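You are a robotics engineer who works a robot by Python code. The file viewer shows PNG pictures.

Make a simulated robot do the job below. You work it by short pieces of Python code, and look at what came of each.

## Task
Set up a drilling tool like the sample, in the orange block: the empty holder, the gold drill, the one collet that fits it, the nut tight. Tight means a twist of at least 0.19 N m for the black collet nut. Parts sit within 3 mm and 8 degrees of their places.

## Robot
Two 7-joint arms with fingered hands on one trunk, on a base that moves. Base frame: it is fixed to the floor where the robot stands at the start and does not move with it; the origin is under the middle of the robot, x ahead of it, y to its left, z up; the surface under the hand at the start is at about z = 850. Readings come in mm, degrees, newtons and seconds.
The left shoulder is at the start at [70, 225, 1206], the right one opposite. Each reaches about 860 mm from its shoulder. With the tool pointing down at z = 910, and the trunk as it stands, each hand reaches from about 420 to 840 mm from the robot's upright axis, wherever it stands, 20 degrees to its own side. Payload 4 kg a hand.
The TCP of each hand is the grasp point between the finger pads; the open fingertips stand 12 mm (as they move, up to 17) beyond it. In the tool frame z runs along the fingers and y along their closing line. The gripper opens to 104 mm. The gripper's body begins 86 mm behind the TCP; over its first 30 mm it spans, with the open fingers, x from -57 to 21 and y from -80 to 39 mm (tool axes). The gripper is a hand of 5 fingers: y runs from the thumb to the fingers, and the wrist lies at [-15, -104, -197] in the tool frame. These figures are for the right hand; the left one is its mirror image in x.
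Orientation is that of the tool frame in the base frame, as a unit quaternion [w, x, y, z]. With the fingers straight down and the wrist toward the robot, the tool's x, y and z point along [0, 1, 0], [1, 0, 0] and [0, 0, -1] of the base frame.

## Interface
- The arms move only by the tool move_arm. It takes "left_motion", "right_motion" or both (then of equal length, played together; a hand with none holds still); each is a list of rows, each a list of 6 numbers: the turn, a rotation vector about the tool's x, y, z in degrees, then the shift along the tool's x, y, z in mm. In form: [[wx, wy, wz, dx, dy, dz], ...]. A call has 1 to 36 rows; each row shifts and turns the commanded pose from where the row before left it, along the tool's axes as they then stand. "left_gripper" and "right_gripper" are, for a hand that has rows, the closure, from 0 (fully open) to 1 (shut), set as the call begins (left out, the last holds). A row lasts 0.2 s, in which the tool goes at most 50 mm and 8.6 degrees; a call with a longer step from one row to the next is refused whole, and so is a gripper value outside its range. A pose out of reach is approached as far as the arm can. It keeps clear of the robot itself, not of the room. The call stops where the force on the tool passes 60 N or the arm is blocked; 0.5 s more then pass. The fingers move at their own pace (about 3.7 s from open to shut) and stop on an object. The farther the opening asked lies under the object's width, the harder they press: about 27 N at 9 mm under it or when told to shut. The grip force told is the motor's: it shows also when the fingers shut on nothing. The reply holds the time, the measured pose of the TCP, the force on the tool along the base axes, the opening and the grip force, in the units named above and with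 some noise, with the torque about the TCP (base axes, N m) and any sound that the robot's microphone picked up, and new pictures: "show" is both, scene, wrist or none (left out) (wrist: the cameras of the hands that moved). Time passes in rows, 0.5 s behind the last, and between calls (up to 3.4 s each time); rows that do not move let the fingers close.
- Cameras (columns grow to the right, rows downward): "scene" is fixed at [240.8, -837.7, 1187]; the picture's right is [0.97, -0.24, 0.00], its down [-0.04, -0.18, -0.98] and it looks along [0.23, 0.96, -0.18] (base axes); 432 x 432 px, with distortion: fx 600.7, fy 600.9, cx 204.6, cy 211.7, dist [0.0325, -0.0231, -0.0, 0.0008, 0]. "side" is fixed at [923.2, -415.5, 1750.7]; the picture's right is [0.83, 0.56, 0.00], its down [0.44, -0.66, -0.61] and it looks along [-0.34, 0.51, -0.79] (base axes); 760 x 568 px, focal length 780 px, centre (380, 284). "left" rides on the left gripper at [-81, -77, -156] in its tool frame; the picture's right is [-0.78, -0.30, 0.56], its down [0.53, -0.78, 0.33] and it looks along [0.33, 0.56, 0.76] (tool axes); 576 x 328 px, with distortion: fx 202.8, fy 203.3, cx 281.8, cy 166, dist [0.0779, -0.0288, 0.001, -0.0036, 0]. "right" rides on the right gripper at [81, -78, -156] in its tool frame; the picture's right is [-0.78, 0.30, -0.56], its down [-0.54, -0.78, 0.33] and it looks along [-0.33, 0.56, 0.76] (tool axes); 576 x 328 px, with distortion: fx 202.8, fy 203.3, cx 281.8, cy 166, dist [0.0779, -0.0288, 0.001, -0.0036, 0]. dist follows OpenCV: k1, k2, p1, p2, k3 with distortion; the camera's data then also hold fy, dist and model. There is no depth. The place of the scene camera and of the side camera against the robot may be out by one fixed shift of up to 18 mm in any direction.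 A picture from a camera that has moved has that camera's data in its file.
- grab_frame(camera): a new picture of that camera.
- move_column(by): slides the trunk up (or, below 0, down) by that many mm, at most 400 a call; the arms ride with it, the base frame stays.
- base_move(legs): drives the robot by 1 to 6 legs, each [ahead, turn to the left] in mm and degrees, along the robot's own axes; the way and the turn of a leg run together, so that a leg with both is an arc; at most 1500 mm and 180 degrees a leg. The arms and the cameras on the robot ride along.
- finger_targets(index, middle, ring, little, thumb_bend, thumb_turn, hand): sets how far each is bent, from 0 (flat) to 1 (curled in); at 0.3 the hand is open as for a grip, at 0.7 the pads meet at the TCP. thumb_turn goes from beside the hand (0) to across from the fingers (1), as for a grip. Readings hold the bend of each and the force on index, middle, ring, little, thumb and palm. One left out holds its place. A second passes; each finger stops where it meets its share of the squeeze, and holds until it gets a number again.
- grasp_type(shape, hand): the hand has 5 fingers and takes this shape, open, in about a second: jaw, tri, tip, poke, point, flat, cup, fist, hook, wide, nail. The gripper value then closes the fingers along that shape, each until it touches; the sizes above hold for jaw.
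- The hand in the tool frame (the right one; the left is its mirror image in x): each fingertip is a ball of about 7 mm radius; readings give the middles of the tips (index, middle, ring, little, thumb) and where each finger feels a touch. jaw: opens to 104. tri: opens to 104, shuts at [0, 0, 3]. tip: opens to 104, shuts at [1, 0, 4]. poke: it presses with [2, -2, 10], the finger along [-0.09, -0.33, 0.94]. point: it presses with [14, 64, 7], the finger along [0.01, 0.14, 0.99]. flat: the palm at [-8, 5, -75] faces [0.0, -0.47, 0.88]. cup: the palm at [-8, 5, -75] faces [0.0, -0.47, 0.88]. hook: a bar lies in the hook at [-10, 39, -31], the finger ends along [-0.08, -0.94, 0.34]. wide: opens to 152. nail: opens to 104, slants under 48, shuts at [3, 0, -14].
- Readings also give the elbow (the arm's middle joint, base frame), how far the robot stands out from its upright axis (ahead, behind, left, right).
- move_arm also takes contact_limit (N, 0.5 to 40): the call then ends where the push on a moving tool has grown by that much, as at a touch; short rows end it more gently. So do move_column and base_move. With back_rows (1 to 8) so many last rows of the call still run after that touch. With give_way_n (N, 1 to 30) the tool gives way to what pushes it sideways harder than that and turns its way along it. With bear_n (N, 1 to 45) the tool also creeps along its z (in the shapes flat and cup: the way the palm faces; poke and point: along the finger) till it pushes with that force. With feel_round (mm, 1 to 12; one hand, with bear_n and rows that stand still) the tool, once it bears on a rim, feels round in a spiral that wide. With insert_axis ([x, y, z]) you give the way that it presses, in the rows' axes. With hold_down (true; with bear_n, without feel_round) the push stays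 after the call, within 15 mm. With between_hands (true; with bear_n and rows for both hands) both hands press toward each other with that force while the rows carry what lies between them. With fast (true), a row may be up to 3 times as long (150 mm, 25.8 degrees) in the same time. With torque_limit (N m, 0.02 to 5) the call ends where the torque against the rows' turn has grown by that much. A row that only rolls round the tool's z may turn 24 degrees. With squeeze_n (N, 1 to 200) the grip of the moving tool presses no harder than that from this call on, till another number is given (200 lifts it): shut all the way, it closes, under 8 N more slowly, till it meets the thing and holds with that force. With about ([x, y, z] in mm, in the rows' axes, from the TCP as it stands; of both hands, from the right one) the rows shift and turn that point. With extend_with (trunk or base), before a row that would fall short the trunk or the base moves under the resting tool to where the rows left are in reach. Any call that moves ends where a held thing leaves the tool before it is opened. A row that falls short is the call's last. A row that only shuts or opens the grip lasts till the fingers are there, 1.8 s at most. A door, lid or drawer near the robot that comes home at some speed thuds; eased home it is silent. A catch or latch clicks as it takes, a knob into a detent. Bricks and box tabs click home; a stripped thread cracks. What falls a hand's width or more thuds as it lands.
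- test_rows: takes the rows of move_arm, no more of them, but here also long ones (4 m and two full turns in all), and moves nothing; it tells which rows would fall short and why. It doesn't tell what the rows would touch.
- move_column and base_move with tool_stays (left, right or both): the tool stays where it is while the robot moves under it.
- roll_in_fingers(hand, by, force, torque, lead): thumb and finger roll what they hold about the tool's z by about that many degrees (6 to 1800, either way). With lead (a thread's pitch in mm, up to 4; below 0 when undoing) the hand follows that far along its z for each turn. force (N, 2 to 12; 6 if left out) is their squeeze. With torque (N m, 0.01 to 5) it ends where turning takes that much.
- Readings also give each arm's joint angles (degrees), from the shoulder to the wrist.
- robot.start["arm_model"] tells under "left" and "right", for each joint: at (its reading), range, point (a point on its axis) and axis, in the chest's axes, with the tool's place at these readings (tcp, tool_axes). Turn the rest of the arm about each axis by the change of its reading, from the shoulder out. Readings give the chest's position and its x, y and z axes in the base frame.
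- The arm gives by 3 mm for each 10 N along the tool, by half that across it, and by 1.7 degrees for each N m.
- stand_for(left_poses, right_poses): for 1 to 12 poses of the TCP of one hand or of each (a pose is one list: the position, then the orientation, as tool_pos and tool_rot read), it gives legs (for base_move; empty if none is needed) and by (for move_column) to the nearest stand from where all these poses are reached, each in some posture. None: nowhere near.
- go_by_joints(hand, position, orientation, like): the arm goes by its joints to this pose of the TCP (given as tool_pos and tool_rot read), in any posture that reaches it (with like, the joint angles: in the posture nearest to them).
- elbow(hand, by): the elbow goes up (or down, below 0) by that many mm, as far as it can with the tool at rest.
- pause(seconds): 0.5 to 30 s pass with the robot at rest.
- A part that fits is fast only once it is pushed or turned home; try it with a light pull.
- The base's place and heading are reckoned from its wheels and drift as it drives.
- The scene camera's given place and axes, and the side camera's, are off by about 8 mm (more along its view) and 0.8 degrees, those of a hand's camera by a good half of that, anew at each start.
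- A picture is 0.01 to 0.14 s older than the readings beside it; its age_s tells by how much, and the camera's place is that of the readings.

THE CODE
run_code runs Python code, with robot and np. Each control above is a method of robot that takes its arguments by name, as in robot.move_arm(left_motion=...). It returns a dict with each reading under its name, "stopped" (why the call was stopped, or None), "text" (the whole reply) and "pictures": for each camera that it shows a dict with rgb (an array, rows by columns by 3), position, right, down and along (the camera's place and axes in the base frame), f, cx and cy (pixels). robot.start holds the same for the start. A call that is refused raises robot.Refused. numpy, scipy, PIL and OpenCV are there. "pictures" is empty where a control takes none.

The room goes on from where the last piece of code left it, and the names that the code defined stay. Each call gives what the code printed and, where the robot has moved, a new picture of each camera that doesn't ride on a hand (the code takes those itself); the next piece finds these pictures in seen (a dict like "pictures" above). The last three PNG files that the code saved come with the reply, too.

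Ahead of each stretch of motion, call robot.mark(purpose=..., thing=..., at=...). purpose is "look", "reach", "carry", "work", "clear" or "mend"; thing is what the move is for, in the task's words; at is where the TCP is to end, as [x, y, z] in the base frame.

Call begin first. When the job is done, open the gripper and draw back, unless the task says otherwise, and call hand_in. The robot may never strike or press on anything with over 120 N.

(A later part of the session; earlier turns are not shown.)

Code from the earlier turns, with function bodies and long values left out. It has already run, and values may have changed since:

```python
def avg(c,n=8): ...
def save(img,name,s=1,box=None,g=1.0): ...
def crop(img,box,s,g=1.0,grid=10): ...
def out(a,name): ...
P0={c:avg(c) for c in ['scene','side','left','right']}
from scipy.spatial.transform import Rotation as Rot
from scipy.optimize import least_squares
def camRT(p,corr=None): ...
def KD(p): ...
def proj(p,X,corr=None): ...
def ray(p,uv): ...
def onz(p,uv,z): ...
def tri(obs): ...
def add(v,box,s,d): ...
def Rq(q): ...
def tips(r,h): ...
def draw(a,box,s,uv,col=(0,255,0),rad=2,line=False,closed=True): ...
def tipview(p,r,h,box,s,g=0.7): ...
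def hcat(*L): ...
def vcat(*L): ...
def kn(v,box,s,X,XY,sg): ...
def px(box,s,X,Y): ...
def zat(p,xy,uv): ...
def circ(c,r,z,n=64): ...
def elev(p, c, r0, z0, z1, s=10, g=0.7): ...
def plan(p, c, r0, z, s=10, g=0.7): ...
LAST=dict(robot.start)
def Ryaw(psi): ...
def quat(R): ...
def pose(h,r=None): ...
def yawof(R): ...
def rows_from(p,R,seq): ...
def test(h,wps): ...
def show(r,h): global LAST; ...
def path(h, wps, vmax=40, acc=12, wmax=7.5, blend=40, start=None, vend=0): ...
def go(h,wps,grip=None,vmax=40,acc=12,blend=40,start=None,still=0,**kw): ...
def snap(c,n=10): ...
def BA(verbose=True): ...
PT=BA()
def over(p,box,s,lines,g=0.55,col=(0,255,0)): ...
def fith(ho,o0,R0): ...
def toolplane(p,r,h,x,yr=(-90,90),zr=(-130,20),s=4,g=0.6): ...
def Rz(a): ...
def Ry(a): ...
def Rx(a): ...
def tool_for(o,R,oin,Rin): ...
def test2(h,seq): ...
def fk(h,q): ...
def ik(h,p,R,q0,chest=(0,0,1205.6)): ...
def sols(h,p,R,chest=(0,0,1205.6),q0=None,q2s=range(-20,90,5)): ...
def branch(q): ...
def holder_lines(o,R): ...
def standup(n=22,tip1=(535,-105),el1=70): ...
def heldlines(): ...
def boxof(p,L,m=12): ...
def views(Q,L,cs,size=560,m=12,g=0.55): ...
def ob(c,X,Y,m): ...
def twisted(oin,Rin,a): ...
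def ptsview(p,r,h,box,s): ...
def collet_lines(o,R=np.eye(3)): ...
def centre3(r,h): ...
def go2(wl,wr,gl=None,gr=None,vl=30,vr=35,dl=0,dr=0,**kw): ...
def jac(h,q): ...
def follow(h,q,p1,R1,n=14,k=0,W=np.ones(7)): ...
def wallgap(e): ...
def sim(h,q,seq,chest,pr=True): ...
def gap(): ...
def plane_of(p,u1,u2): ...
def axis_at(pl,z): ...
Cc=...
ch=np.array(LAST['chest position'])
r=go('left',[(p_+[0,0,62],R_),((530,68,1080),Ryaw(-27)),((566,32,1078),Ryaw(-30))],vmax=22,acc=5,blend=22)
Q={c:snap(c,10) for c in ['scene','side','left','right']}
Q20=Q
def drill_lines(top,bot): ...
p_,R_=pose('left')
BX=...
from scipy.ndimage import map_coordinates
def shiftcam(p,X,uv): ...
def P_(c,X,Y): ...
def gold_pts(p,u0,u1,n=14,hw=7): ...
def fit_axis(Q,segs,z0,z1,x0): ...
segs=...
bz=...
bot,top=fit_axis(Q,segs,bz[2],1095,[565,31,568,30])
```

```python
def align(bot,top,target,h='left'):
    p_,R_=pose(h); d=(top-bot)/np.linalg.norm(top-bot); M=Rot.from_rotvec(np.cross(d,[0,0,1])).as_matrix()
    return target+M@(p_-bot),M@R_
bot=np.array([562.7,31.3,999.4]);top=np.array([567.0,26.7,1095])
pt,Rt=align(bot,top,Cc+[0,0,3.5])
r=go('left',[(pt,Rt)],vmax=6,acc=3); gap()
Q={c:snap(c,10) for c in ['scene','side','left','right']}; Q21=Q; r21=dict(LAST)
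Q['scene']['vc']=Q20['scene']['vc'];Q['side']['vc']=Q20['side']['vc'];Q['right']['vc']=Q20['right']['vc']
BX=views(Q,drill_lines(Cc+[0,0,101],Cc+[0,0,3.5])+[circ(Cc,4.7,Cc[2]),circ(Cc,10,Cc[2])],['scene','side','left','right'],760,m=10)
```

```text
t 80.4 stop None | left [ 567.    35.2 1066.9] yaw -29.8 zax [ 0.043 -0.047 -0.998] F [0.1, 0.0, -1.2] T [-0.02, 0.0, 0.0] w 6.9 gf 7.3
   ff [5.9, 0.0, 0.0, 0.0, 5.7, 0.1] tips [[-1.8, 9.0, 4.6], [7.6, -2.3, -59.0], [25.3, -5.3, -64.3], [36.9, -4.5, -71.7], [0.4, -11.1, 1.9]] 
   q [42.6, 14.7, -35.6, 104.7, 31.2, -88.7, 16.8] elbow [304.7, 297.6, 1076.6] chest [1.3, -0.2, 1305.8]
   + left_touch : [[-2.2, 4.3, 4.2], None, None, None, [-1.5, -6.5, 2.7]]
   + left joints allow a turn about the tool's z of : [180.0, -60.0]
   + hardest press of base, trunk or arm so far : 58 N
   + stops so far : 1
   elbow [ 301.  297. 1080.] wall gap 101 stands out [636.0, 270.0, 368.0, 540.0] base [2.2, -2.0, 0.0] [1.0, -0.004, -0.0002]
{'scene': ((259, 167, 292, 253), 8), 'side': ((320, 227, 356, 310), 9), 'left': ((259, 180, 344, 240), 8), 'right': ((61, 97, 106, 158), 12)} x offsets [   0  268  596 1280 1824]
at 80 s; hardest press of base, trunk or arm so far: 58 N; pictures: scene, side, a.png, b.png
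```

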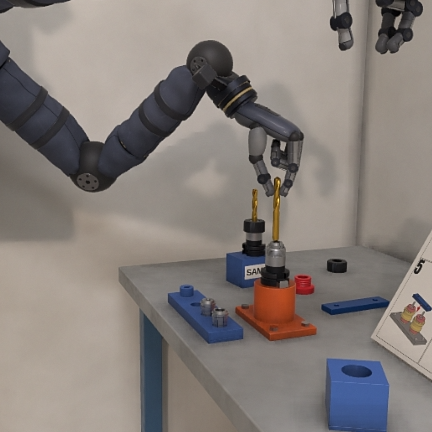

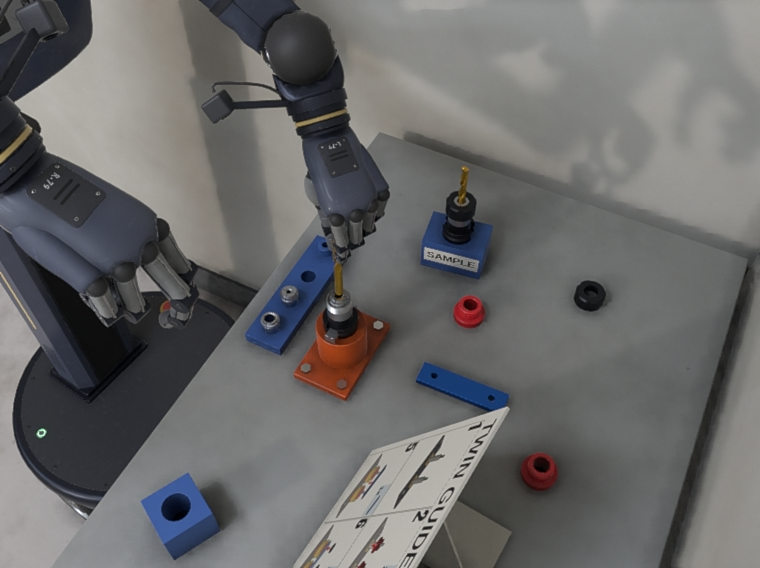

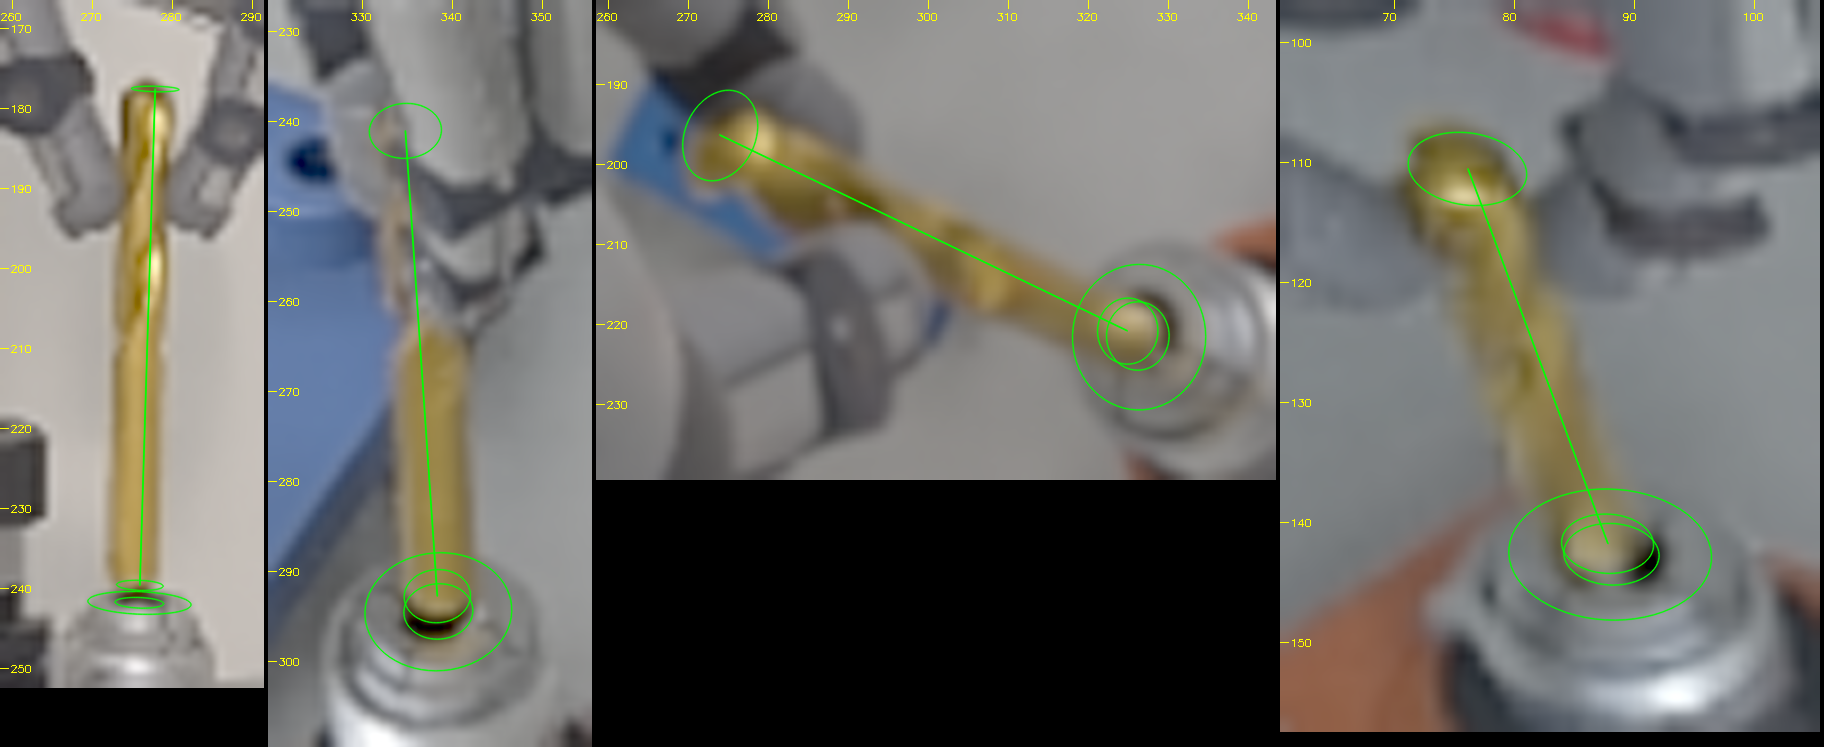

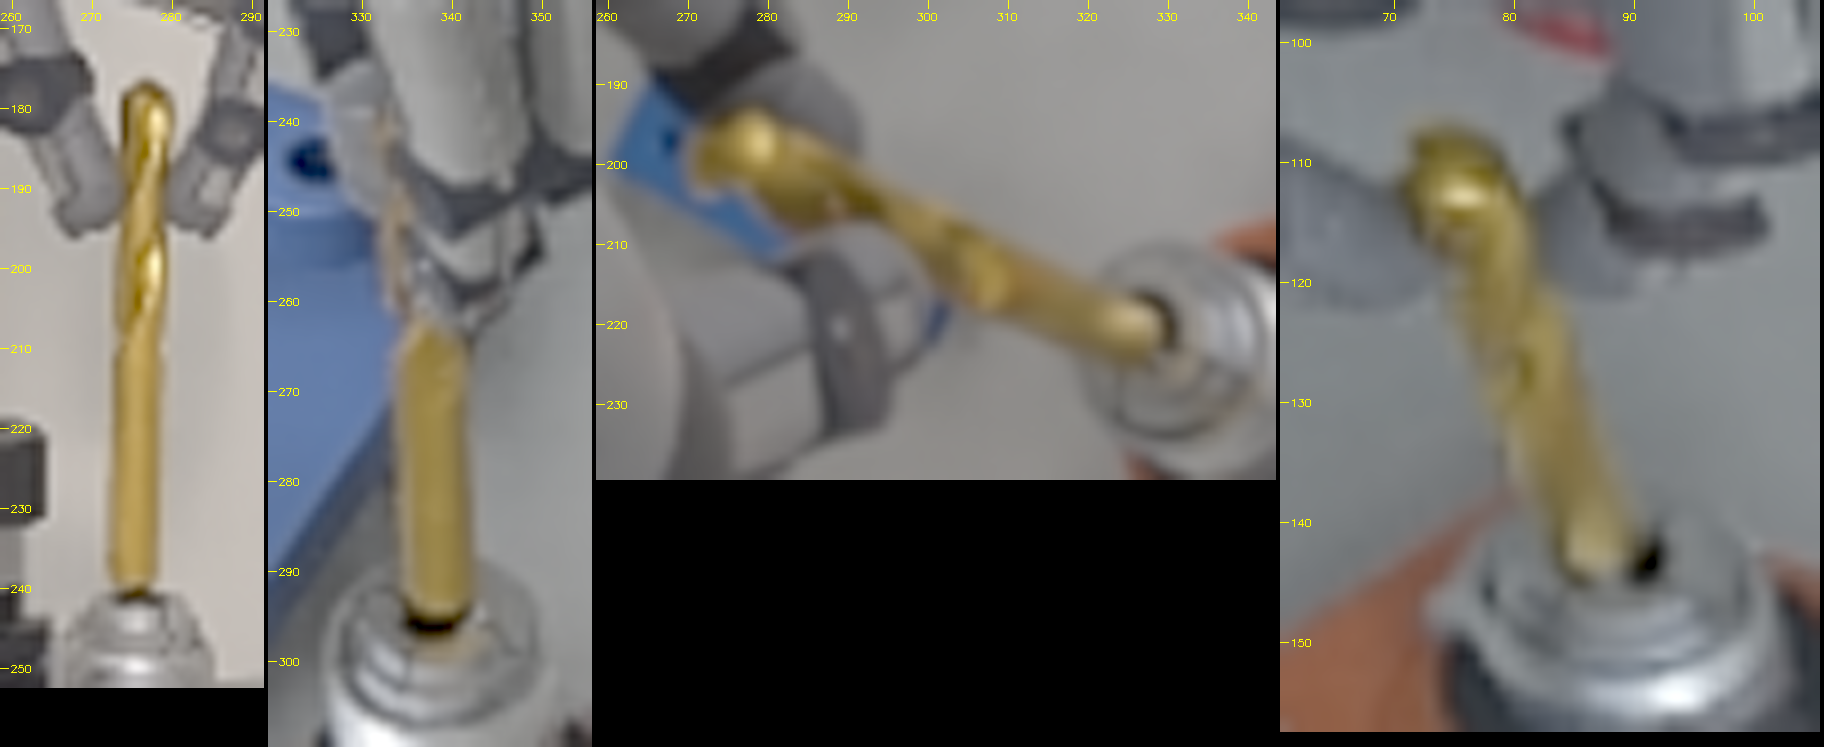

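```python
p_,R_=pose('left'); d=np.array([0.55,-1.0,0])
seq=[(p_+d*0.6+[0,0,-0.7],R_),(p_+d+[0,0,-2],R_)]+[(p_+d+[0,0,-z],R_) for z in(3.5,5,7,10,14,18,22,26,30,33,35,37,39)]
r=show(robot.move_arm(left_motion=rows_from(p_,R_,seq),contact_limit=3),'left')
Q={c:snap(c,10) for c in ['scene','side','left','right']}; Q22=Q; r22=dict(LAST)
Q['scene']['vc']=Q20['scene']['vc'];Q['side']['vc']=Q20['side']['vc'];Q['right']['vc']=Q20['right']['vc']
BX=views(Q,drill_lines(Cc+[0,0,65.3],Cc)+[circ(Cc,10,Cc[2])],['scene','side','left','right'],700,m=14)
```

```text
t 84.4 stop None | left [ 566.5   32.9 1027.2] yaw -29.8 zax [ 0.043 -0.047 -0.998] F [-0.4, 0.3, 1.8] T [0.01, 0.02, -0.03] w 7.4 gf 7.0
   ff [6.2, 0.1, 0.0, 0.0, 6.1, 0.1] tips [[-1.8, 9.0, 4.6], [7.6, -2.3, -59.0], [25.3, -5.3, -64.3], [36.9, -4.5, -71.7], [0.4, -11.1, 1.9]] 
   q [38.7, 15.3, -37.0, 102.9, 29.0, -83.2, 15.8] elbow [288.1, 301.4, 1065.2] chest [1.0, -0.2, 1305.9]
   + left_touch : [[-2.0, 3.8, 4.3], None, None, None, [-2.1, -5.0, 2.9]]
   + left joints allow a turn about the tool's z of : [180.0, -70.0]
   + hardest press of base, trunk or arm so far : 58 N
   + stops so far : 1
{'scene': ((255, 186, 296, 257), 9), 'side': ((316, 243, 360, 314), 9), 'left': ((253, 179, 334, 241), 8), 'right': ((62, 106, 110, 162), 12)} x offsets [   0  373  773 1425 2005]
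at 84 s; hardest press of base, trunk or arm so far: 58 N; pictures: scene, side
```

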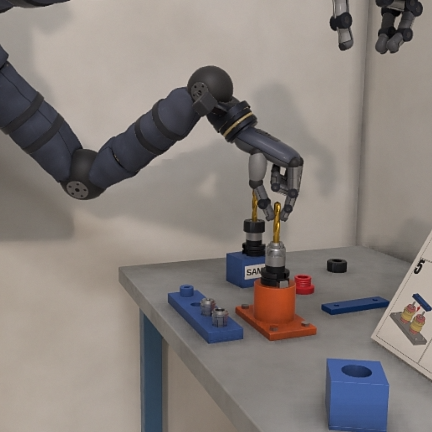

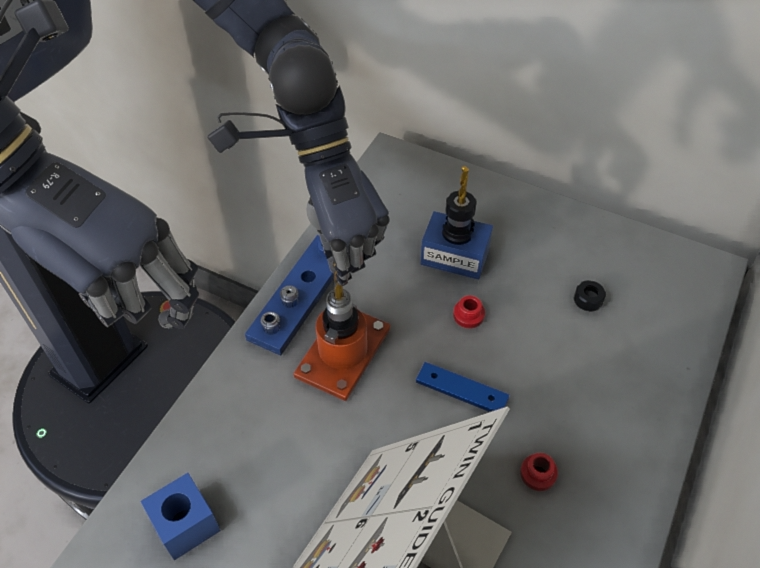

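```python
out(hcat(elev(Q['scene'],Cc,28,907.4,1062.4,7),elev(P0['scene'],PT['stip'],28,895,1050,7)),'d.png')
print(Cc)
ch=np.array(LAST['chest position'])
for bx,cz in [(90,1306),(120,1306),(90,1266),(60,1226)]:
    c2=np.array([bx,0,cz]); print(bx,cz)
    q=sim('left',LAST['left_joint angles'],[((680,130,1070),Ryaw(-10)),((804,298,940),Ryaw(8)),((804,298,869),Ryaw(8)),((690,140,1080),Ryaw(15)),((565,31,1080),Ryaw(20)),((565,31,992),Ryaw(30))],[c2]*6)
```

```text
[564.81823412  30.72920062 984.78693582]
90 1306
   [ 680  130 1070] [ 43.  20. -30. 104.  25. -95.  26.] elbow [ 386.  327. 1088.] min gap 82.0 max q6 95.0 q4 104.0
   [804 298 940] [ 45.  22. -25.  62.  21. -64.  20.] elbow [ 393.  341. 1102.] min gap 60.0 max q6 93.0 q4 102.0
   [804 298 869] [ 44.  19. -26.  51.  20. -53.  19.] elbow [ 390.  325. 1091.] min gap 70.0 max q6 64.0 q4 61.0
   [ 690  140 1080] [  44.   13.  -30.  101.    8. -106.   43.] elbow [ 399.  288. 1087.] min gap 74.0 max q6 106.0 q4 101.0
   [ 565   31 1080] [  39.    1.  -45.  116.   -6. -127.   58.] elbow [ 379.  215. 1059.] min gap 126.0 max q6 127.0 q4 116.0
   [565  31 992] [  30.    2.  -49.  109.  -14. -119.   69.] elbow [ 336.  222. 1027.] min gap 180.0 max q6 126.0 q4 116.0
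120 1306
   [ 680  130 1070] [ 40.  21. -30. 111.  25. -99.  28.] elbow [ 403.  334. 1078.] min gap 77.0 max q6 99.0 q4 111.0
   [804 298 940] [ 40.  25. -24.  72.  21. -68.  22.] elbow [ 398.  356. 1085.] min gap 48.0 max q6 96.0 q4 109.0
   [804 298 869] [ 37.  22. -25.  63.  19. -57.  22.] elbow [ 391.  342. 1072.] min gap 55.0 max q6 67.0 q4 72.0
   [ 690  140 1080] [  41.   14.  -30.  108.    7. -110.   44.] elbow [ 417.  293. 1075.] min gap 62.0 max q6 110.0 q4 108.0
   [ 565   31 1080] [  37.    1.  -47.  121.   -8. -131.   59.] elbow [ 400.  213. 1051.] min gap 124.0 max q6 131.0 q4 122.0
   [565  31 992] [  28.    3.  -52.  114.  -16. -122.   70.] elbow [ 353.  225. 1019.] min gap 179.0 max q6 130.0 q4 121.0
90 1266
   [ 680  130 1070] [  48.   19.  -29.  104.   28. -101.   26.] elbow [ 405.  323. 1067.] min gap 89.0 max q6 101.0 q4 105.0
   [804 298 940] [ 48.  23. -24.  66.  22. -70.  20.] elbow [ 399.  346. 1072.] min gap 59.0 max q6 99.0 q4 103.0
   [804 298 869] [ 44.  21. -25.  58.  21. -60.  19.] elbow [ 390.  335. 1056.] min gap 65.0 max q6 69.0 q4 66.0
   [ 690  140 1080] [  50.   13.  -30.  101.   10. -111.   42.] elbow [ 418.  287. 1069.] min gap 69.0 max q6 111.0 q4 102.0
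   [ 565   31 1080] [  46.   -0.  -44.  116.   -2. -132.   58.] elbow [ 405.  208. 1046.] min gap 130.0 max q6 132.0 q4 117.0
   [565  31 992] [  36.    2.  -49.  112.  -10. -125.   69.] elbow [ 363.  219. 1005.] min gap 187.0 max q6 132.0 q4 116.0
60 1226
   [ 680  130 1070] [  55.   17.  -29.   97.   29. -102.   24.] elbow [ 402.  311. 1060.] min gap 100.0 max q6 102.0 q4 103.0
   [804 298 940] [ 56.  21. -25.  58.  23. -71.  17.] elbow [ 398.  334. 1067.] min gap 71.0 max q6 100.0 q4 95.0
   [804 298 869] [ 52.  19. -26.  51.  22. -61.  17.] elbow [ 390.  324. 1047.] min gap 77.0 max q6 70.0 q4 57.0
   [ 690  140 1080] [  58.   11.  -30.   93.   13. -111.   41.] elbow [ 414.  280. 1067.] min gap 79.0 max q6 111.0 q4 93.0
   [ 565   31 1080] [  54.   -1.  -41.  110.    3. -133.   57.] elbow [ 404.  205. 1043.] min gap 136.0 max q6 133.0 q4 110.0
   [565  31 992] [  43.    1.  -47.  107.   -5. -127.   68.] elbow [367. 213. 996.] min gap 193.0 max q6 132.0 q4 110.0
at 84 s; hardest press of base, trunk or arm so far: 58 N; pictures: d.png
```

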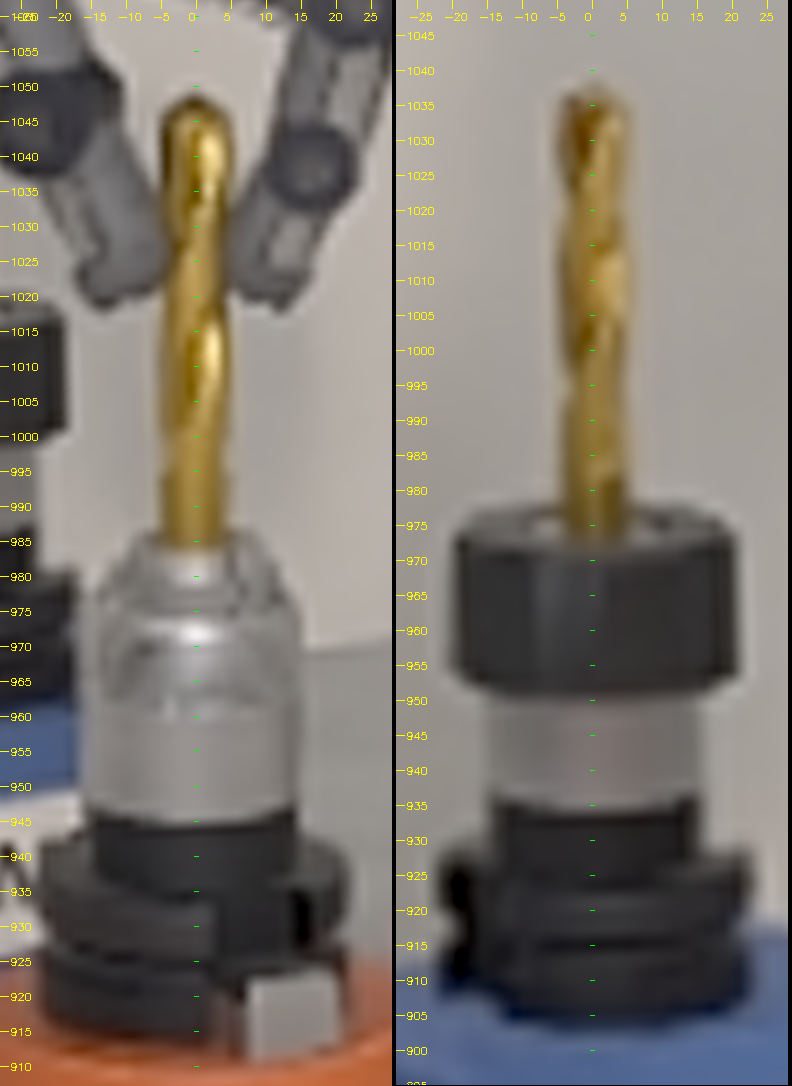

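```python
def sweep(h,q,ch,z,yaws):
    for y in yaws:
        q=follow(h,q,np.r_[Cc[:2],z]-ch,Ryaw(y),n=6)[-1];e=fk(h,q)[2][3]+ch
        print('   yaw',y,q.round(0),'elbow',e.round(0),'gap',round(wallgap(e)))
    return q
for bx,cz in [(0,1306),(70,1306),(70,1380),(0,1380)]:
    print(bx,cz); sweep('left',np.array(LAST['left_joint angles']),np.array([bx,0,cz]),985,[0,30,60,-30,-60,-90,-120])
print(robot.stand_for(left_poses=[[804,298,869]+quat(Ryaw(10)),[565,31,1080]+quat(Ryaw(-10))]))
for bx in (60,70,80):
    q,e=ik('left',np.array([804,298,869.]),Ryaw(10),np.array([44,19,-26,51,20,-53,19.]),(bx,0,1306)); print(bx,q.round(0),e)
```

```text
0 1306
   yaw 0 [ 35.   7. -41.  99.   4. -93.  42.] elbow [ 272.  252. 1046.] gap 143
   yaw 30 [  36.   -3.  -41.   91.  -13. -106.   64.] elbow [ 276.  197. 1049.] gap 197
   yaw 60 [  40.  -12.  -37.   77.  -25. -118.   85.] elbow [ 286.  143. 1070.] gap 253
   yaw -30 [ 37.  15. -40.  98.  27. -81.  15.] elbow [ 278.  295. 1059.] gap 100
   yaw -60 [ 43.  18. -41.  90.  53. -76. -18.] elbow [ 297.  314. 1083.] gap 83
   yaw -90 [ 50.  15. -42.  75.  72. -83. -52.] elbow [ 326.  300. 1111.] gap 101
   yaw -120 [ 59.   9. -47.  56.  80. -97. -84.] elbow [ 358.  261. 1149.] gap 145
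70 1306
   yaw 0 [  28.    9.  -44.  113.    0. -100.   45.] elbow [ 307.  265. 1024.] gap 134
   yaw 30 [  29.   -1.  -45.  105.  -17. -114.   65.] elbow [ 310.  207. 1023.] gap 192
   yaw 60 [  30.  -11.  -42.   93.  -30. -126.   83.] elbow [ 316.  151. 1036.] gap 248
   yaw -30 [ 31.  18. -42. 113.  24. -86.  22.] elbow [ 314.  315. 1040.] gap 85
   yaw -60 [ 36.  23. -42. 106.  50. -78.  -9.] elbow [ 333.  342. 1065.] gap 60
   yaw -90 [ 43.  22. -44.  94.  71. -82. -41.] elbow [ 363.  337. 1089.] gap 69
   yaw -120 [ 51.  17. -49.  80.  83. -95. -71.] elbow [ 397.  307. 1115.] gap 103
70 1380
   yaw 0 [ 21.  10. -45. 106.  -4. -88.  46.] elbow [ 270.  269. 1080.] gap 125
   yaw 30 [  20.   -1.  -44.   99.  -22. -102.   66.] elbow [ 268.  206. 1076.] gap 188
   yaw 60 [  23.  -12.  -39.   86.  -34. -114.   86.] elbow [ 278.  145. 1091.] gap 250
   yaw -30 [ 25.  20. -46. 106.  20. -74.  21.] elbow [ 286.  323. 1101.] gap 73
   yaw -60 [ 33.  25. -49. 100.  48. -66. -11.] elbow [ 317.  353. 1132.] gap 47
   yaw -90 [ 41.  24. -53.  87.  72. -71. -48.] elbow [ 352.  345. 1157.] gap 60
   yaw -120 [ 49.  18. -56.  72.  84. -85. -79.] elbow [ 389.  309. 1179.] gap 100
0 1380
   yaw 0 [ 29.   7. -42.  92.  -0. -82.  43.] elbow [ 243.  251. 1100.] gap 139
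   yaw 30 [ 29.  -3. -40.  84. -18. -95.  66.] elbow [ 244.  193. 1101.] gap 198
   yaw 60 [  34.  -14.  -35.   70.  -29. -107.   88.] elbow [ 259.  136. 1124.] gap 257
   yaw -30 [ 33.  15. -43.  92.  24. -69.  14.] elbow [ 255.  298. 1117.] gap 94
   yaw -60 [ 40.  19. -46.  83.  53. -65. -21.] elbow [ 282.  318. 1145.] gap 77
   yaw -90 [ 48.  16. -48.  68.  73. -74. -59.] elbow [ 316.  299. 1173.] gap 101
   yaw -120 [ 57.   7. -52.  46.  82. -89. -93.] elbow [ 352.  250. 1210.] gap 155
{'stopped': None, 'text': 'legs: [[150.0, 0.0]]\nby: -100.0', 'legs': [[150.0, 0.0]], 'by': -100.0, 'pictures': {}}
60 [ 52.  15. -27.  36.  19. -47.  17.] 0.001762280298949487
70 [ 49.  16. -27.  42.  19. -50.  19.] 0.0008540812184159694
80 [ 46.  18. -26.  47.  18. -52.  20.] 0.0003073632040463697
at 84 s; hardest press of base, trunk or arm so far: 58 N; pictures: scene, side
```

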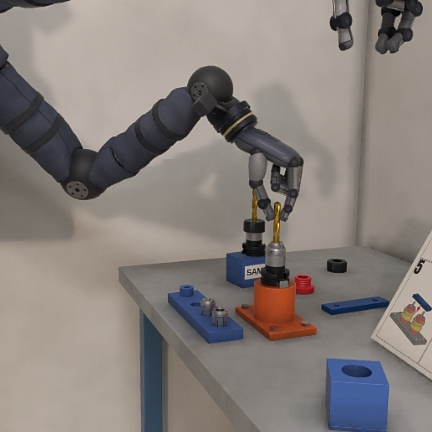

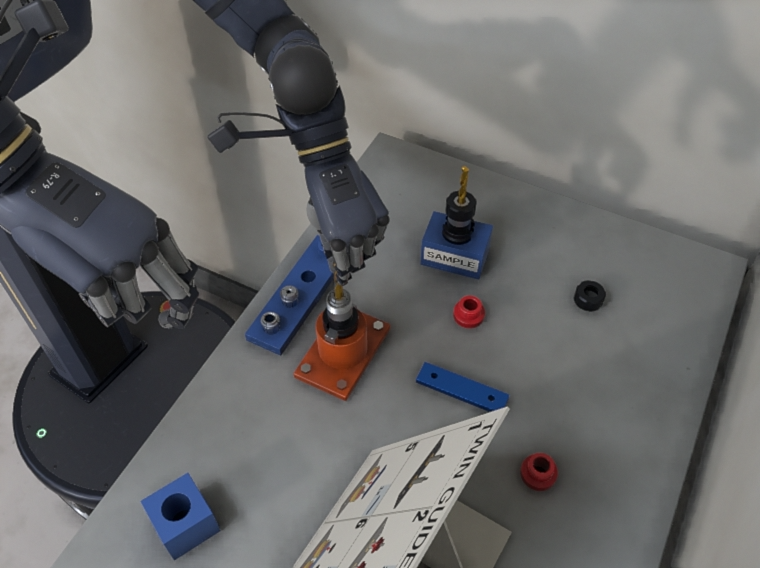

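```python
SP=np.array([[604.8,258.3,z] for z in (1038,1010,980)])
def segd(P,a,b):
    t=np.clip(((P-a)@(b-a))/((b-a)@(b-a)),0,1); return np.linalg.norm(P-(a+np.outer(t,b-a)),axis=1).min()
def sim2(q,seq,ch):
    q=np.array(q,float)
    for p1,R1 in seq:
        tr=follow('left',q,np.array(p1,float)-ch,R1);q=tr[-1];g=[];ds=[];dc=[]
        for x in tr:
            a,B,pts=fk('left',x);pts=pts+ch;a=a+ch;g.append(wallgap(pts[3]));ds.append(min(segd(SP,pts[3],pts[5]),segd(SP,pts[5],a+B@[15,0,-80])));dc.append(segd(SP,pts[5],a+B@[-85,-85,-165]))
        print('  ',np.round(p1),q.round(0),'gap',round(min(g)),'q6',np.abs(tr[:,5]).max().round(0),'forearm axis-sample',round(min(ds)),'camera-sample',round(min(dc)))
    return q
for bx,cz,yw in [(100,1306,-20),(100,1340,-15),(120,1370,-15),(120,1370,-25)]:
    print(bx,cz,yw); dz=cz-1306
    q=sim2(LAST['left_joint angles'],[((566+bx,33,1075+dz),Ryaw(-30)),((800,290,985),Ryaw(yw)),((804,298,869),Ryaw(yw)),((800,290,985),Ryaw(yw)),((600,70,1085),Ryaw(-10)),((565,31,1080),Ryaw(-10)),((565,31,992),Ryaw(10))],np.array([bx,0,cz]))
    if cz==1370 and yw==-15: sweep('left',q,np.array([bx,0,cz]),985,[-20,-60,-90,-120,-140])
```

```text
100 1306 -20
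   [ 666   33 1075] [ 46.  13. -37. 102.  32. -93.  17.] gap 109 q6 93.0 forearm axis-sample 172 camera-sample 239
   [800 290 985] [ 48.  27. -24.  64.  45. -68. -13.] gap 43 q6 91.0 forearm axis-sample 144 camera-sample 142
   [804 298 869] [ 45.  22. -24.  46.  47. -52. -25.] gap 44 q6 67.0 forearm axis-sample 96 camera-sample 91
   [800 290 985] [ 48.  27. -24.  64.  45. -68. -13.] gap 43 q6 68.0 forearm axis-sample 99 camera-sample 91
   [ 600   70 1085] [  40.   15.  -37.  121.   20. -109.   37.] gap 34 q6 109.0 forearm axis-sample 138 camera-sample 143
   [ 565   31 1080] [  39.   11.  -43.  124.   15. -113.   42.] gap 110 q6 113.0 forearm axis-sample 207 camera-sample 310
   [565  31 992] [  30.   10.  -51.  117.   -3. -110.   58.] gap 134 q6 113.0 forearm axis-sample 216 camera-sample 312
100 1340 -15
   [ 666   33 1109] [ 46.  13. -37. 102.  32. -93.  17.] gap 109 q6 93.0 forearm axis-sample 193 camera-sample 266
   [800 290 985] [ 45.  26. -25.  63.  41. -64.  -8.] gap 46 q6 91.0 forearm axis-sample 154 camera-sample 147
   [804 298 869] [ 45.  20. -25.  41.  44. -46. -21.] gap 49 q6 62.0 forearm axis-sample 92 camera-sample 96
   [800 290 985] [ 45.  26. -25.  63.  41. -64.  -8.] gap 48 q6 64.0 forearm axis-sample 96 camera-sample 96
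   [ 600   70 1085] [  35.   16.  -37.  120.   17. -104.   36.] gap 38 q6 104.0 forearm axis-sample 138 camera-sample 148
   [ 565   31 1080] [  33.   11.  -43.  123.   11. -108.   40.] gap 105 q6 108.0 forearm axis-sample 217 camera-sample 310
   [565  31 992] [  25.   10.  -50.  114.   -7. -104.   57.] gap 128 q6 108.0 forearm axis-sample 219 camera-sample 312
120 1370 -15
   [ 686   33 1139] [ 46.  13. -37. 102.  32. -93.  17.] gap 112 q6 93.0 forearm axis-sample 200 camera-sample 290
   [800 290 985] [ 40.  27. -25.  67.  40. -61.  -7.] gap 40 q6 91.0 forearm axis-sample 160 camera-sample 147
   [804 298 869] [ 41.  21. -25.  43.  45. -43. -21.] gap 43 q6 60.0 forearm axis-sample 95 camera-sample 96
   [800 290 985] [ 40.  27. -25.  67.  40. -61.  -7.] gap 41 q6 61.0 forearm axis-sample 99 camera-sample 96
   [ 600   70 1085] [  29.   16.  -38.  122.   13. -101.   36.] gap 32 q6 101.0 forearm axis-sample 138 camera-sample 148
   [ 565   31 1080] [  27.   12.  -45.  125.    6. -105.   40.] gap 100 q6 105.0 forearm axis-sample 217 camera-sample 310
   [565  31 992] [  18.   10.  -50.  115.  -12. -100.   57.] gap 123 q6 105.0 forearm axis-sample 219 camera-sample 312
   yaw -20 [ 21.  21. -50. 117.   9. -83.  37.] elbow [ 314.  328. 1082.] gap 71
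   yaw -60 [ 31.  31. -54. 111.  46. -66.  -2.] elbow [ 352.  381. 1128.] gap 24
   yaw -90 [ 40.  30. -58. 100.  72. -68. -39.] elbow [ 387.  377. 1153.] gap 32
   yaw -120 [ 48.  24. -61.  87.  86. -81. -70.] elbow [ 423.  345. 1169.] gap 68
   yaw -140 [ 52.  19. -64.  79.  90. -92. -88.] elbow [ 445.  316. 1181.] gap 100
120 1370 -25
   [ 686   33 1139] [ 46.  13. -37. 102.  32. -93.  17.] gap 112 q6 93.0 forearm axis-sample 200 camera-sample 290
   [800 290 985] [ 42.  28. -25.  62.  49. -61. -21.] gap 38 q6 91.0 forearm axis-sample 167 camera-sample 139
   [804 298 869] [ 44.  20. -24.  36.  55. -45. -40.] gap 42 q6 60.0 forearm axis-sample 107 camera-sample 86
   [800 290 985] [ 42.  28. -25.  62.  49. -61. -21.] gap 40 q6 61.0 forearm axis-sample 110 camera-sample 86
   [ 600   70 1085] [  29.   17.  -38.  122.   13. -101.   36.] gap 27 q6 101.0 forearm axis-sample 139 camera-sample 140
   [ 565   31 1080] [  27.   12.  -45.  125.    6. -105.   40.] gap 100 q6 105.0 forearm axis-sample 217 camera-sample 310
   [565  31 992] [  18.   10.  -50.  115.  -12. -100.   57.] gap 123 q6 105.0 forearm axis-sample 219 camera-sample 312
at 84 s; hardest press of base, trunk or arm so far: 58 N; pictures: none, as the robot has not moved
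```

```python
p_,R_=pose('left')
robot.mark(purpose='clear',thing='the gold drill',at=[566.,33.,1078.])
r=show(robot.move_arm(left_motion=[[0]*6]*4+path('left',[((566,33,1078),Ryaw(-28))],20,7),left_gripper=0.6),'left'); gap()
robot.mark(purpose='reach',thing='the black collet nut',at=[804.,298.,869.])
r=show(robot.base_move(legs=[[100,0]]),'left'); gap()
r=show(robot.grasp_type(shape='tri',hand='left'),'left')
r=show(robot.elbow(hand='left',by=-22),'left'); gap()
ch=np.array(LAST['chest position'])
sim2(LAST['left_joint angles'],[((800,290,985),Ryaw(-20)),((804,298,900),Ryaw(-20)),((804,298,869),Ryaw(-20)),((800,290,985),Ryaw(-20)),((665,31,1080),Ryaw(0))],ch)
Q={c:snap(c,8) for c in ['scene','side','left']}; Q23=Q; r23=dict(LAST)
out(hcat(tipview(Q['scene'],r,'left',(280,130,390,200),7),tipview(Q['side'],r,'left',(350,200,480,320),6)),'a.png')
```

```text
t 87.6 stop None | left [ 566.5   34.4 1077.6] yaw -28.0 zax [-0.002 -0.001 -1.   ] F [0.2, 0.2, -0.1] T [0.0, 0.0, -0.04] w 40.5 gf 0.0
   ff [0.1, 0.0, 0.0, 0.0, 0.0, 0.0] tips [[-0.9, 27.8, 4.8], [9.6, -3.4, -47.2], [25.5, -7.3, -56.0], [37.1, -7.7, -62.6], [-1.0, -28.4, 3.6]] 
   q [45.9, 12.9, -36.3, 103.0, 30.8, -94.2, 18.4] elbow [314.0, 289.0, 1091.1] chest [1.2, -0.3, 1305.8]
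   + left joints allow a turn about the tool's z of : [180.0, -50.0]
   + hardest press of base, trunk or arm so far : 58 N
   + stops so far : 1
   elbow [ 315.  287. 1092.] wall gap 113 stands out [636.0, 270.0, 357.0, 540.0] base [2.2, -2.0, 0.0] [1.0, -0.0039, -0.0002]
t 89.4 stop None | left [ 666.1   33.3 1074.4] yaw -28.2 zax [-0.003  0.001 -1.   ] F [-0.5, 0.5, 0.0] T [0.0, 0.03, 0.01] w 40.5 gf 0.0
   ff [0.0, 0.0, 0.1, 0.0, 0.0, 0.0] tips [[-0.9, 27.8, 4.8], [9.6, -3.4, -47.2], [25.5, -7.3, -56.0], [37.1, -7.7, -62.6], [-1.0, -28.4, 3.6]] 
   q [45.9, 12.8, -36.4, 102.9, 30.7, -94.2, 18.5] elbow [417.4, 285.9, 1091.5] chest [100.5, -0.1, 1306.9]
   + hardest press of base, trunk or arm so far : 58 N
   + stops so far : 1
   elbow [ 414.  286. 1093.] wall gap 126 stands out [637.0, 270.0, 356.0, 541.0] base [99.9, 0.6, -0.2] [1.0, -0.0043, -0.0012]
t 90.3 stop None | left [ 664.    32.4 1077.1] yaw -28.2 zax [-0.002 -0.001 -1.   ] F [0.5, 0.4, -0.2] T [0.0, 0.0, 0.02] w 100.6 gf 0.0
   ff [0.1, 0.1, 0.1, 0.1, 0.1, 0.0] tips [[-7.2, 53.9, 4.1], [9.0, 54.3, 3.9], [25.5, -7.3, -56.0], [37.1, -7.7, -62.6], [0.1, -58.6, 1.6]] 
   q [45.9, 12.8, -36.4, 103.0, 30.7, -94.2, 18.5] elbow [417.4, 285.9, 1091.5] chest [99.7, -0.6, 1305.2]
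   + hardest press of base, trunk or arm so far : 58 N
   + stops so far : 1
t 91.0 stop None | left [ 664.2   30.8 1076.1] yaw -28.2 zax [-0.001 -0.003 -1.   ] F [0.3, 0.0, -0.7] T [0.0, 0.04, 0.0] w 103.1 gf 0.0
   ff [0.0, 0.1, 0.0, 0.1, 0.1, 0.1] tips [[-7.2, 53.9, 4.1], [9.6, 60.0, 4.2], [25.5, -7.3, -56.0], [37.1, -7.7, -62.6], [-0.7, -59.6, 1.7]] 
   q [41.6, 6.3, -29.0, 103.0, 24.0, -97.8, 11.2] elbow [402.3, 250.6, 1071.1] chest [100.5, -1.6, 1306.2]
   + hardest press of base, trunk or arm so far : 58 N
   + stops so far : 1
   elbow [ 402.  250. 1072.] wall gap 161 stands out [641.0, 270.0, 315.0, 542.0] base [99.6, 0.6, -0.3] [1.0, -0.0044, -0.0002]
   [800 290 985] [ 46.  22. -14.  64.  38. -72. -18.] gap 68 q6 96.0 forearm axis-sample 134 camera-sample 142
   [804 298 900] [ 44.  20. -14.  52.  39. -60. -25.] gap 69 q6 71.0 forearm axis-sample 102 camera-sample 95
   [804 298 869] [ 44.  18. -14.  46.  40. -55. -29.] gap 81 q6 59.0 forearm axis-sample 89 camera-sample 91
   [800 290 985] [ 46.  22. -14.  64.  38. -72. -18.] gap 68 q6 72.0 forearm axis-sample 92 camera-sample 91
   [ 665   31 1080] [  41.   -0.  -33.  103.    2. -107.   33.] gap 70 q6 107.0 forearm axis-sample 132 camera-sample 147
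at 91 s; hardest press of base, trunk or arm so far: 58 N; pictures: scene, side, a.png
```

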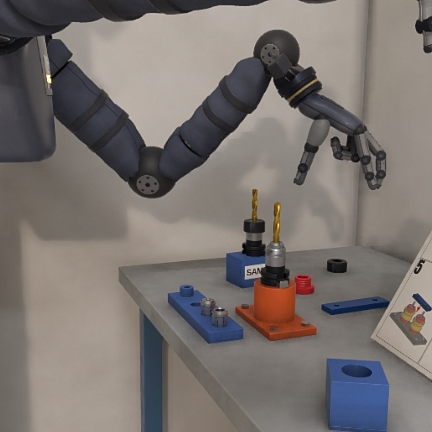

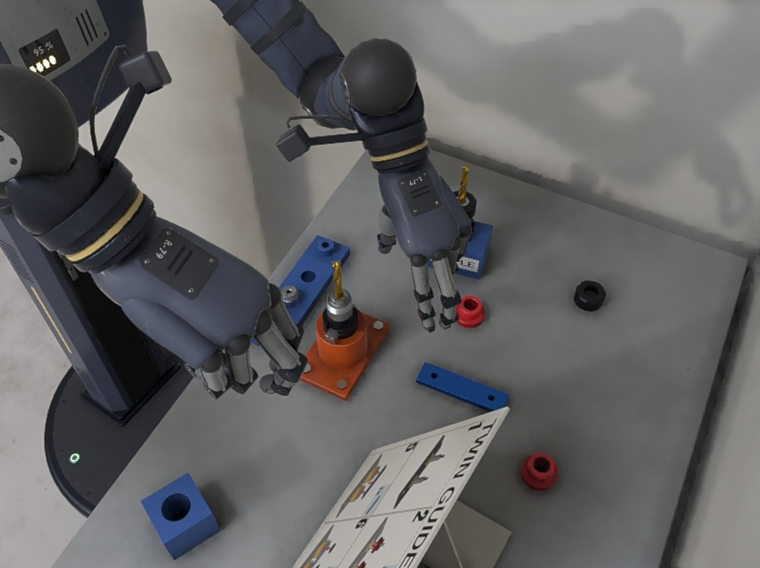

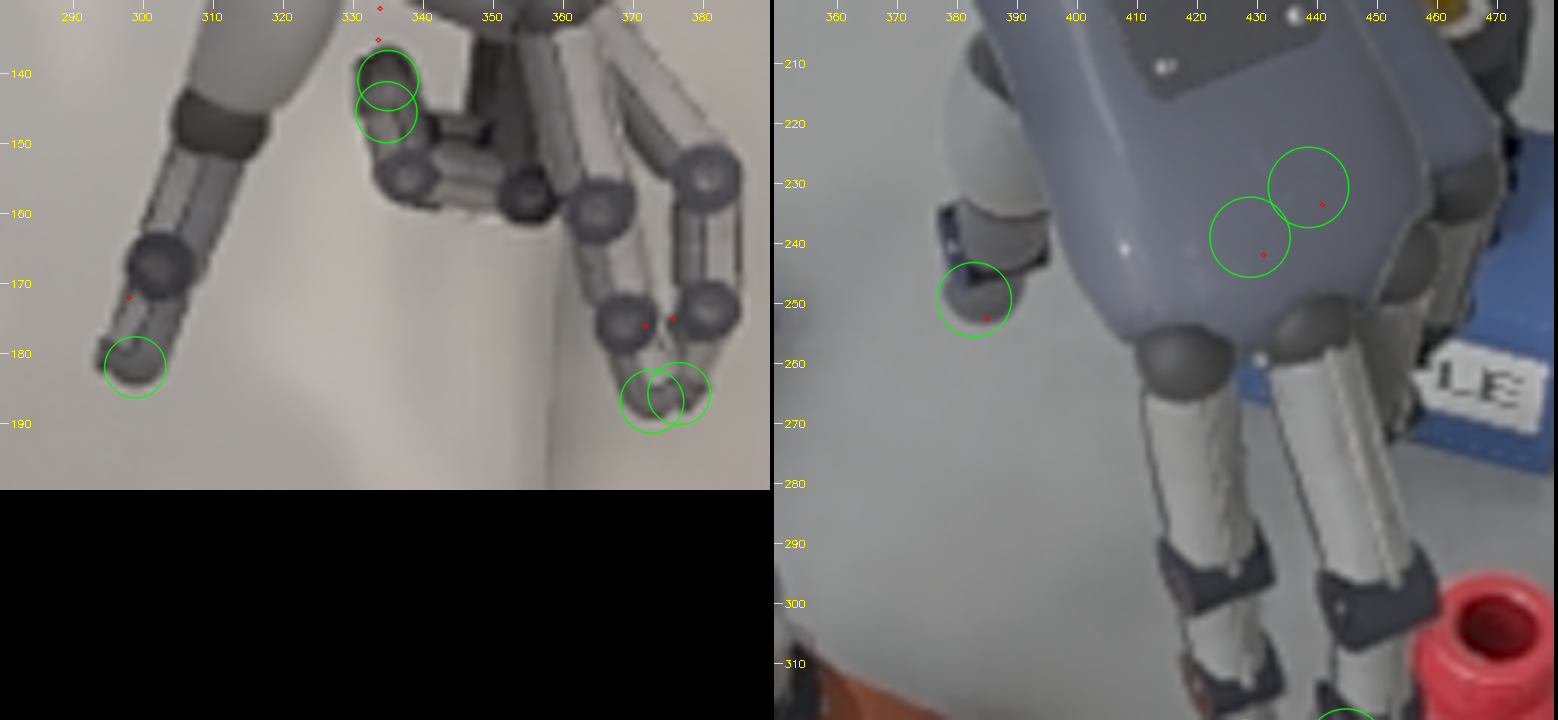

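```python
r=go('left',[((798,286,990),Ryaw(-22)),((804,298,908),Ryaw(-22))],grip=0.4,vmax=36,acc=9,blend=35); gap()
Q={c:snap(c,10) for c in ['scene','side','left']}; Q24=Q; r24=dict(LAST)
def nut_lines(o,R=np.eye(3)): return [o+circ((0,0),r_,z)@R.T for r_,z in [(10,0),(18.5,0),(20.5,-2),(20.5,-21.5)]]
a=tipview(Q['scene'],r,'left',(300,205,375,285),8);b=tipview(Q['side'],r,'left',(550,240,645,325),8)
for l in nut_lines(PT['nut']): draw(a,(300,205),8,proj(Q['scene'],l),(255,255,0),line=True);draw(b,(550,240),8,proj(Q['side'],l),(255,255,0),line=True)
out(hcat(a,b),'a.png')
a=tipview(Q['left'],r,'left',(245,160,345,270),7,0.5)
for l in nut_lines(PT['nut']): draw(a,(245,160),7,proj(Q['left'],l),(255,255,0),line=True)
out(hcat(a,plan(Q['left'],PT['nut'],32,873.5,11,0.45)),'b.png')
sim2(LAST['left_joint angles'],[((804,298,868),Ryaw(-22))],np.array(LAST['chest position']))
```

```text
t 94.5 stop None | left [803.8 300.2 910.7] yaw -22.2 zax [-0.004  0.002 -1.   ] F [0.6, 0.6, 0.0] T [0.01, 0.03, 0.01] w 62.6 gf 0.0
   ff [0.0, 0.0, 0.0, 0.1, 0.0, 0.0] tips [[-7.3, 37.7, 3.8], [8.6, 38.2, 3.6], [24.6, -6.9, -54.7], [36.4, -8.1, -61.7], [0.1, -38.7, 2.3]] 
   q [45.5, 22.9, -19.3, 52.6, 44.3, -60.1, -25.2] elbow [403.2, 344.2, 1104.5] chest [98.1, -0.8, 1305.1]
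   + left joints allow a turn about the tool's z of : [30.0, -100.0]
   + hardest press of base, trunk or arm so far : 58 N
   + stops so far : 1
   elbow [ 400.  346. 1104.] wall gap 64 stands out [774.0, 270.0, 418.0, 541.0] base [99.6, 0.6, -0.3] [1.0, -0.0044, -0.0002]
   [804 298 868] [ 46.  20. -19.  44.  45. -53. -30.] gap 65 q6 60.0 forearm axis-sample 95 camera-sample 88
at 94 s; hardest press of base, trunk or arm so far: 58 N; pictures: scene, side, a.png, b.png
```

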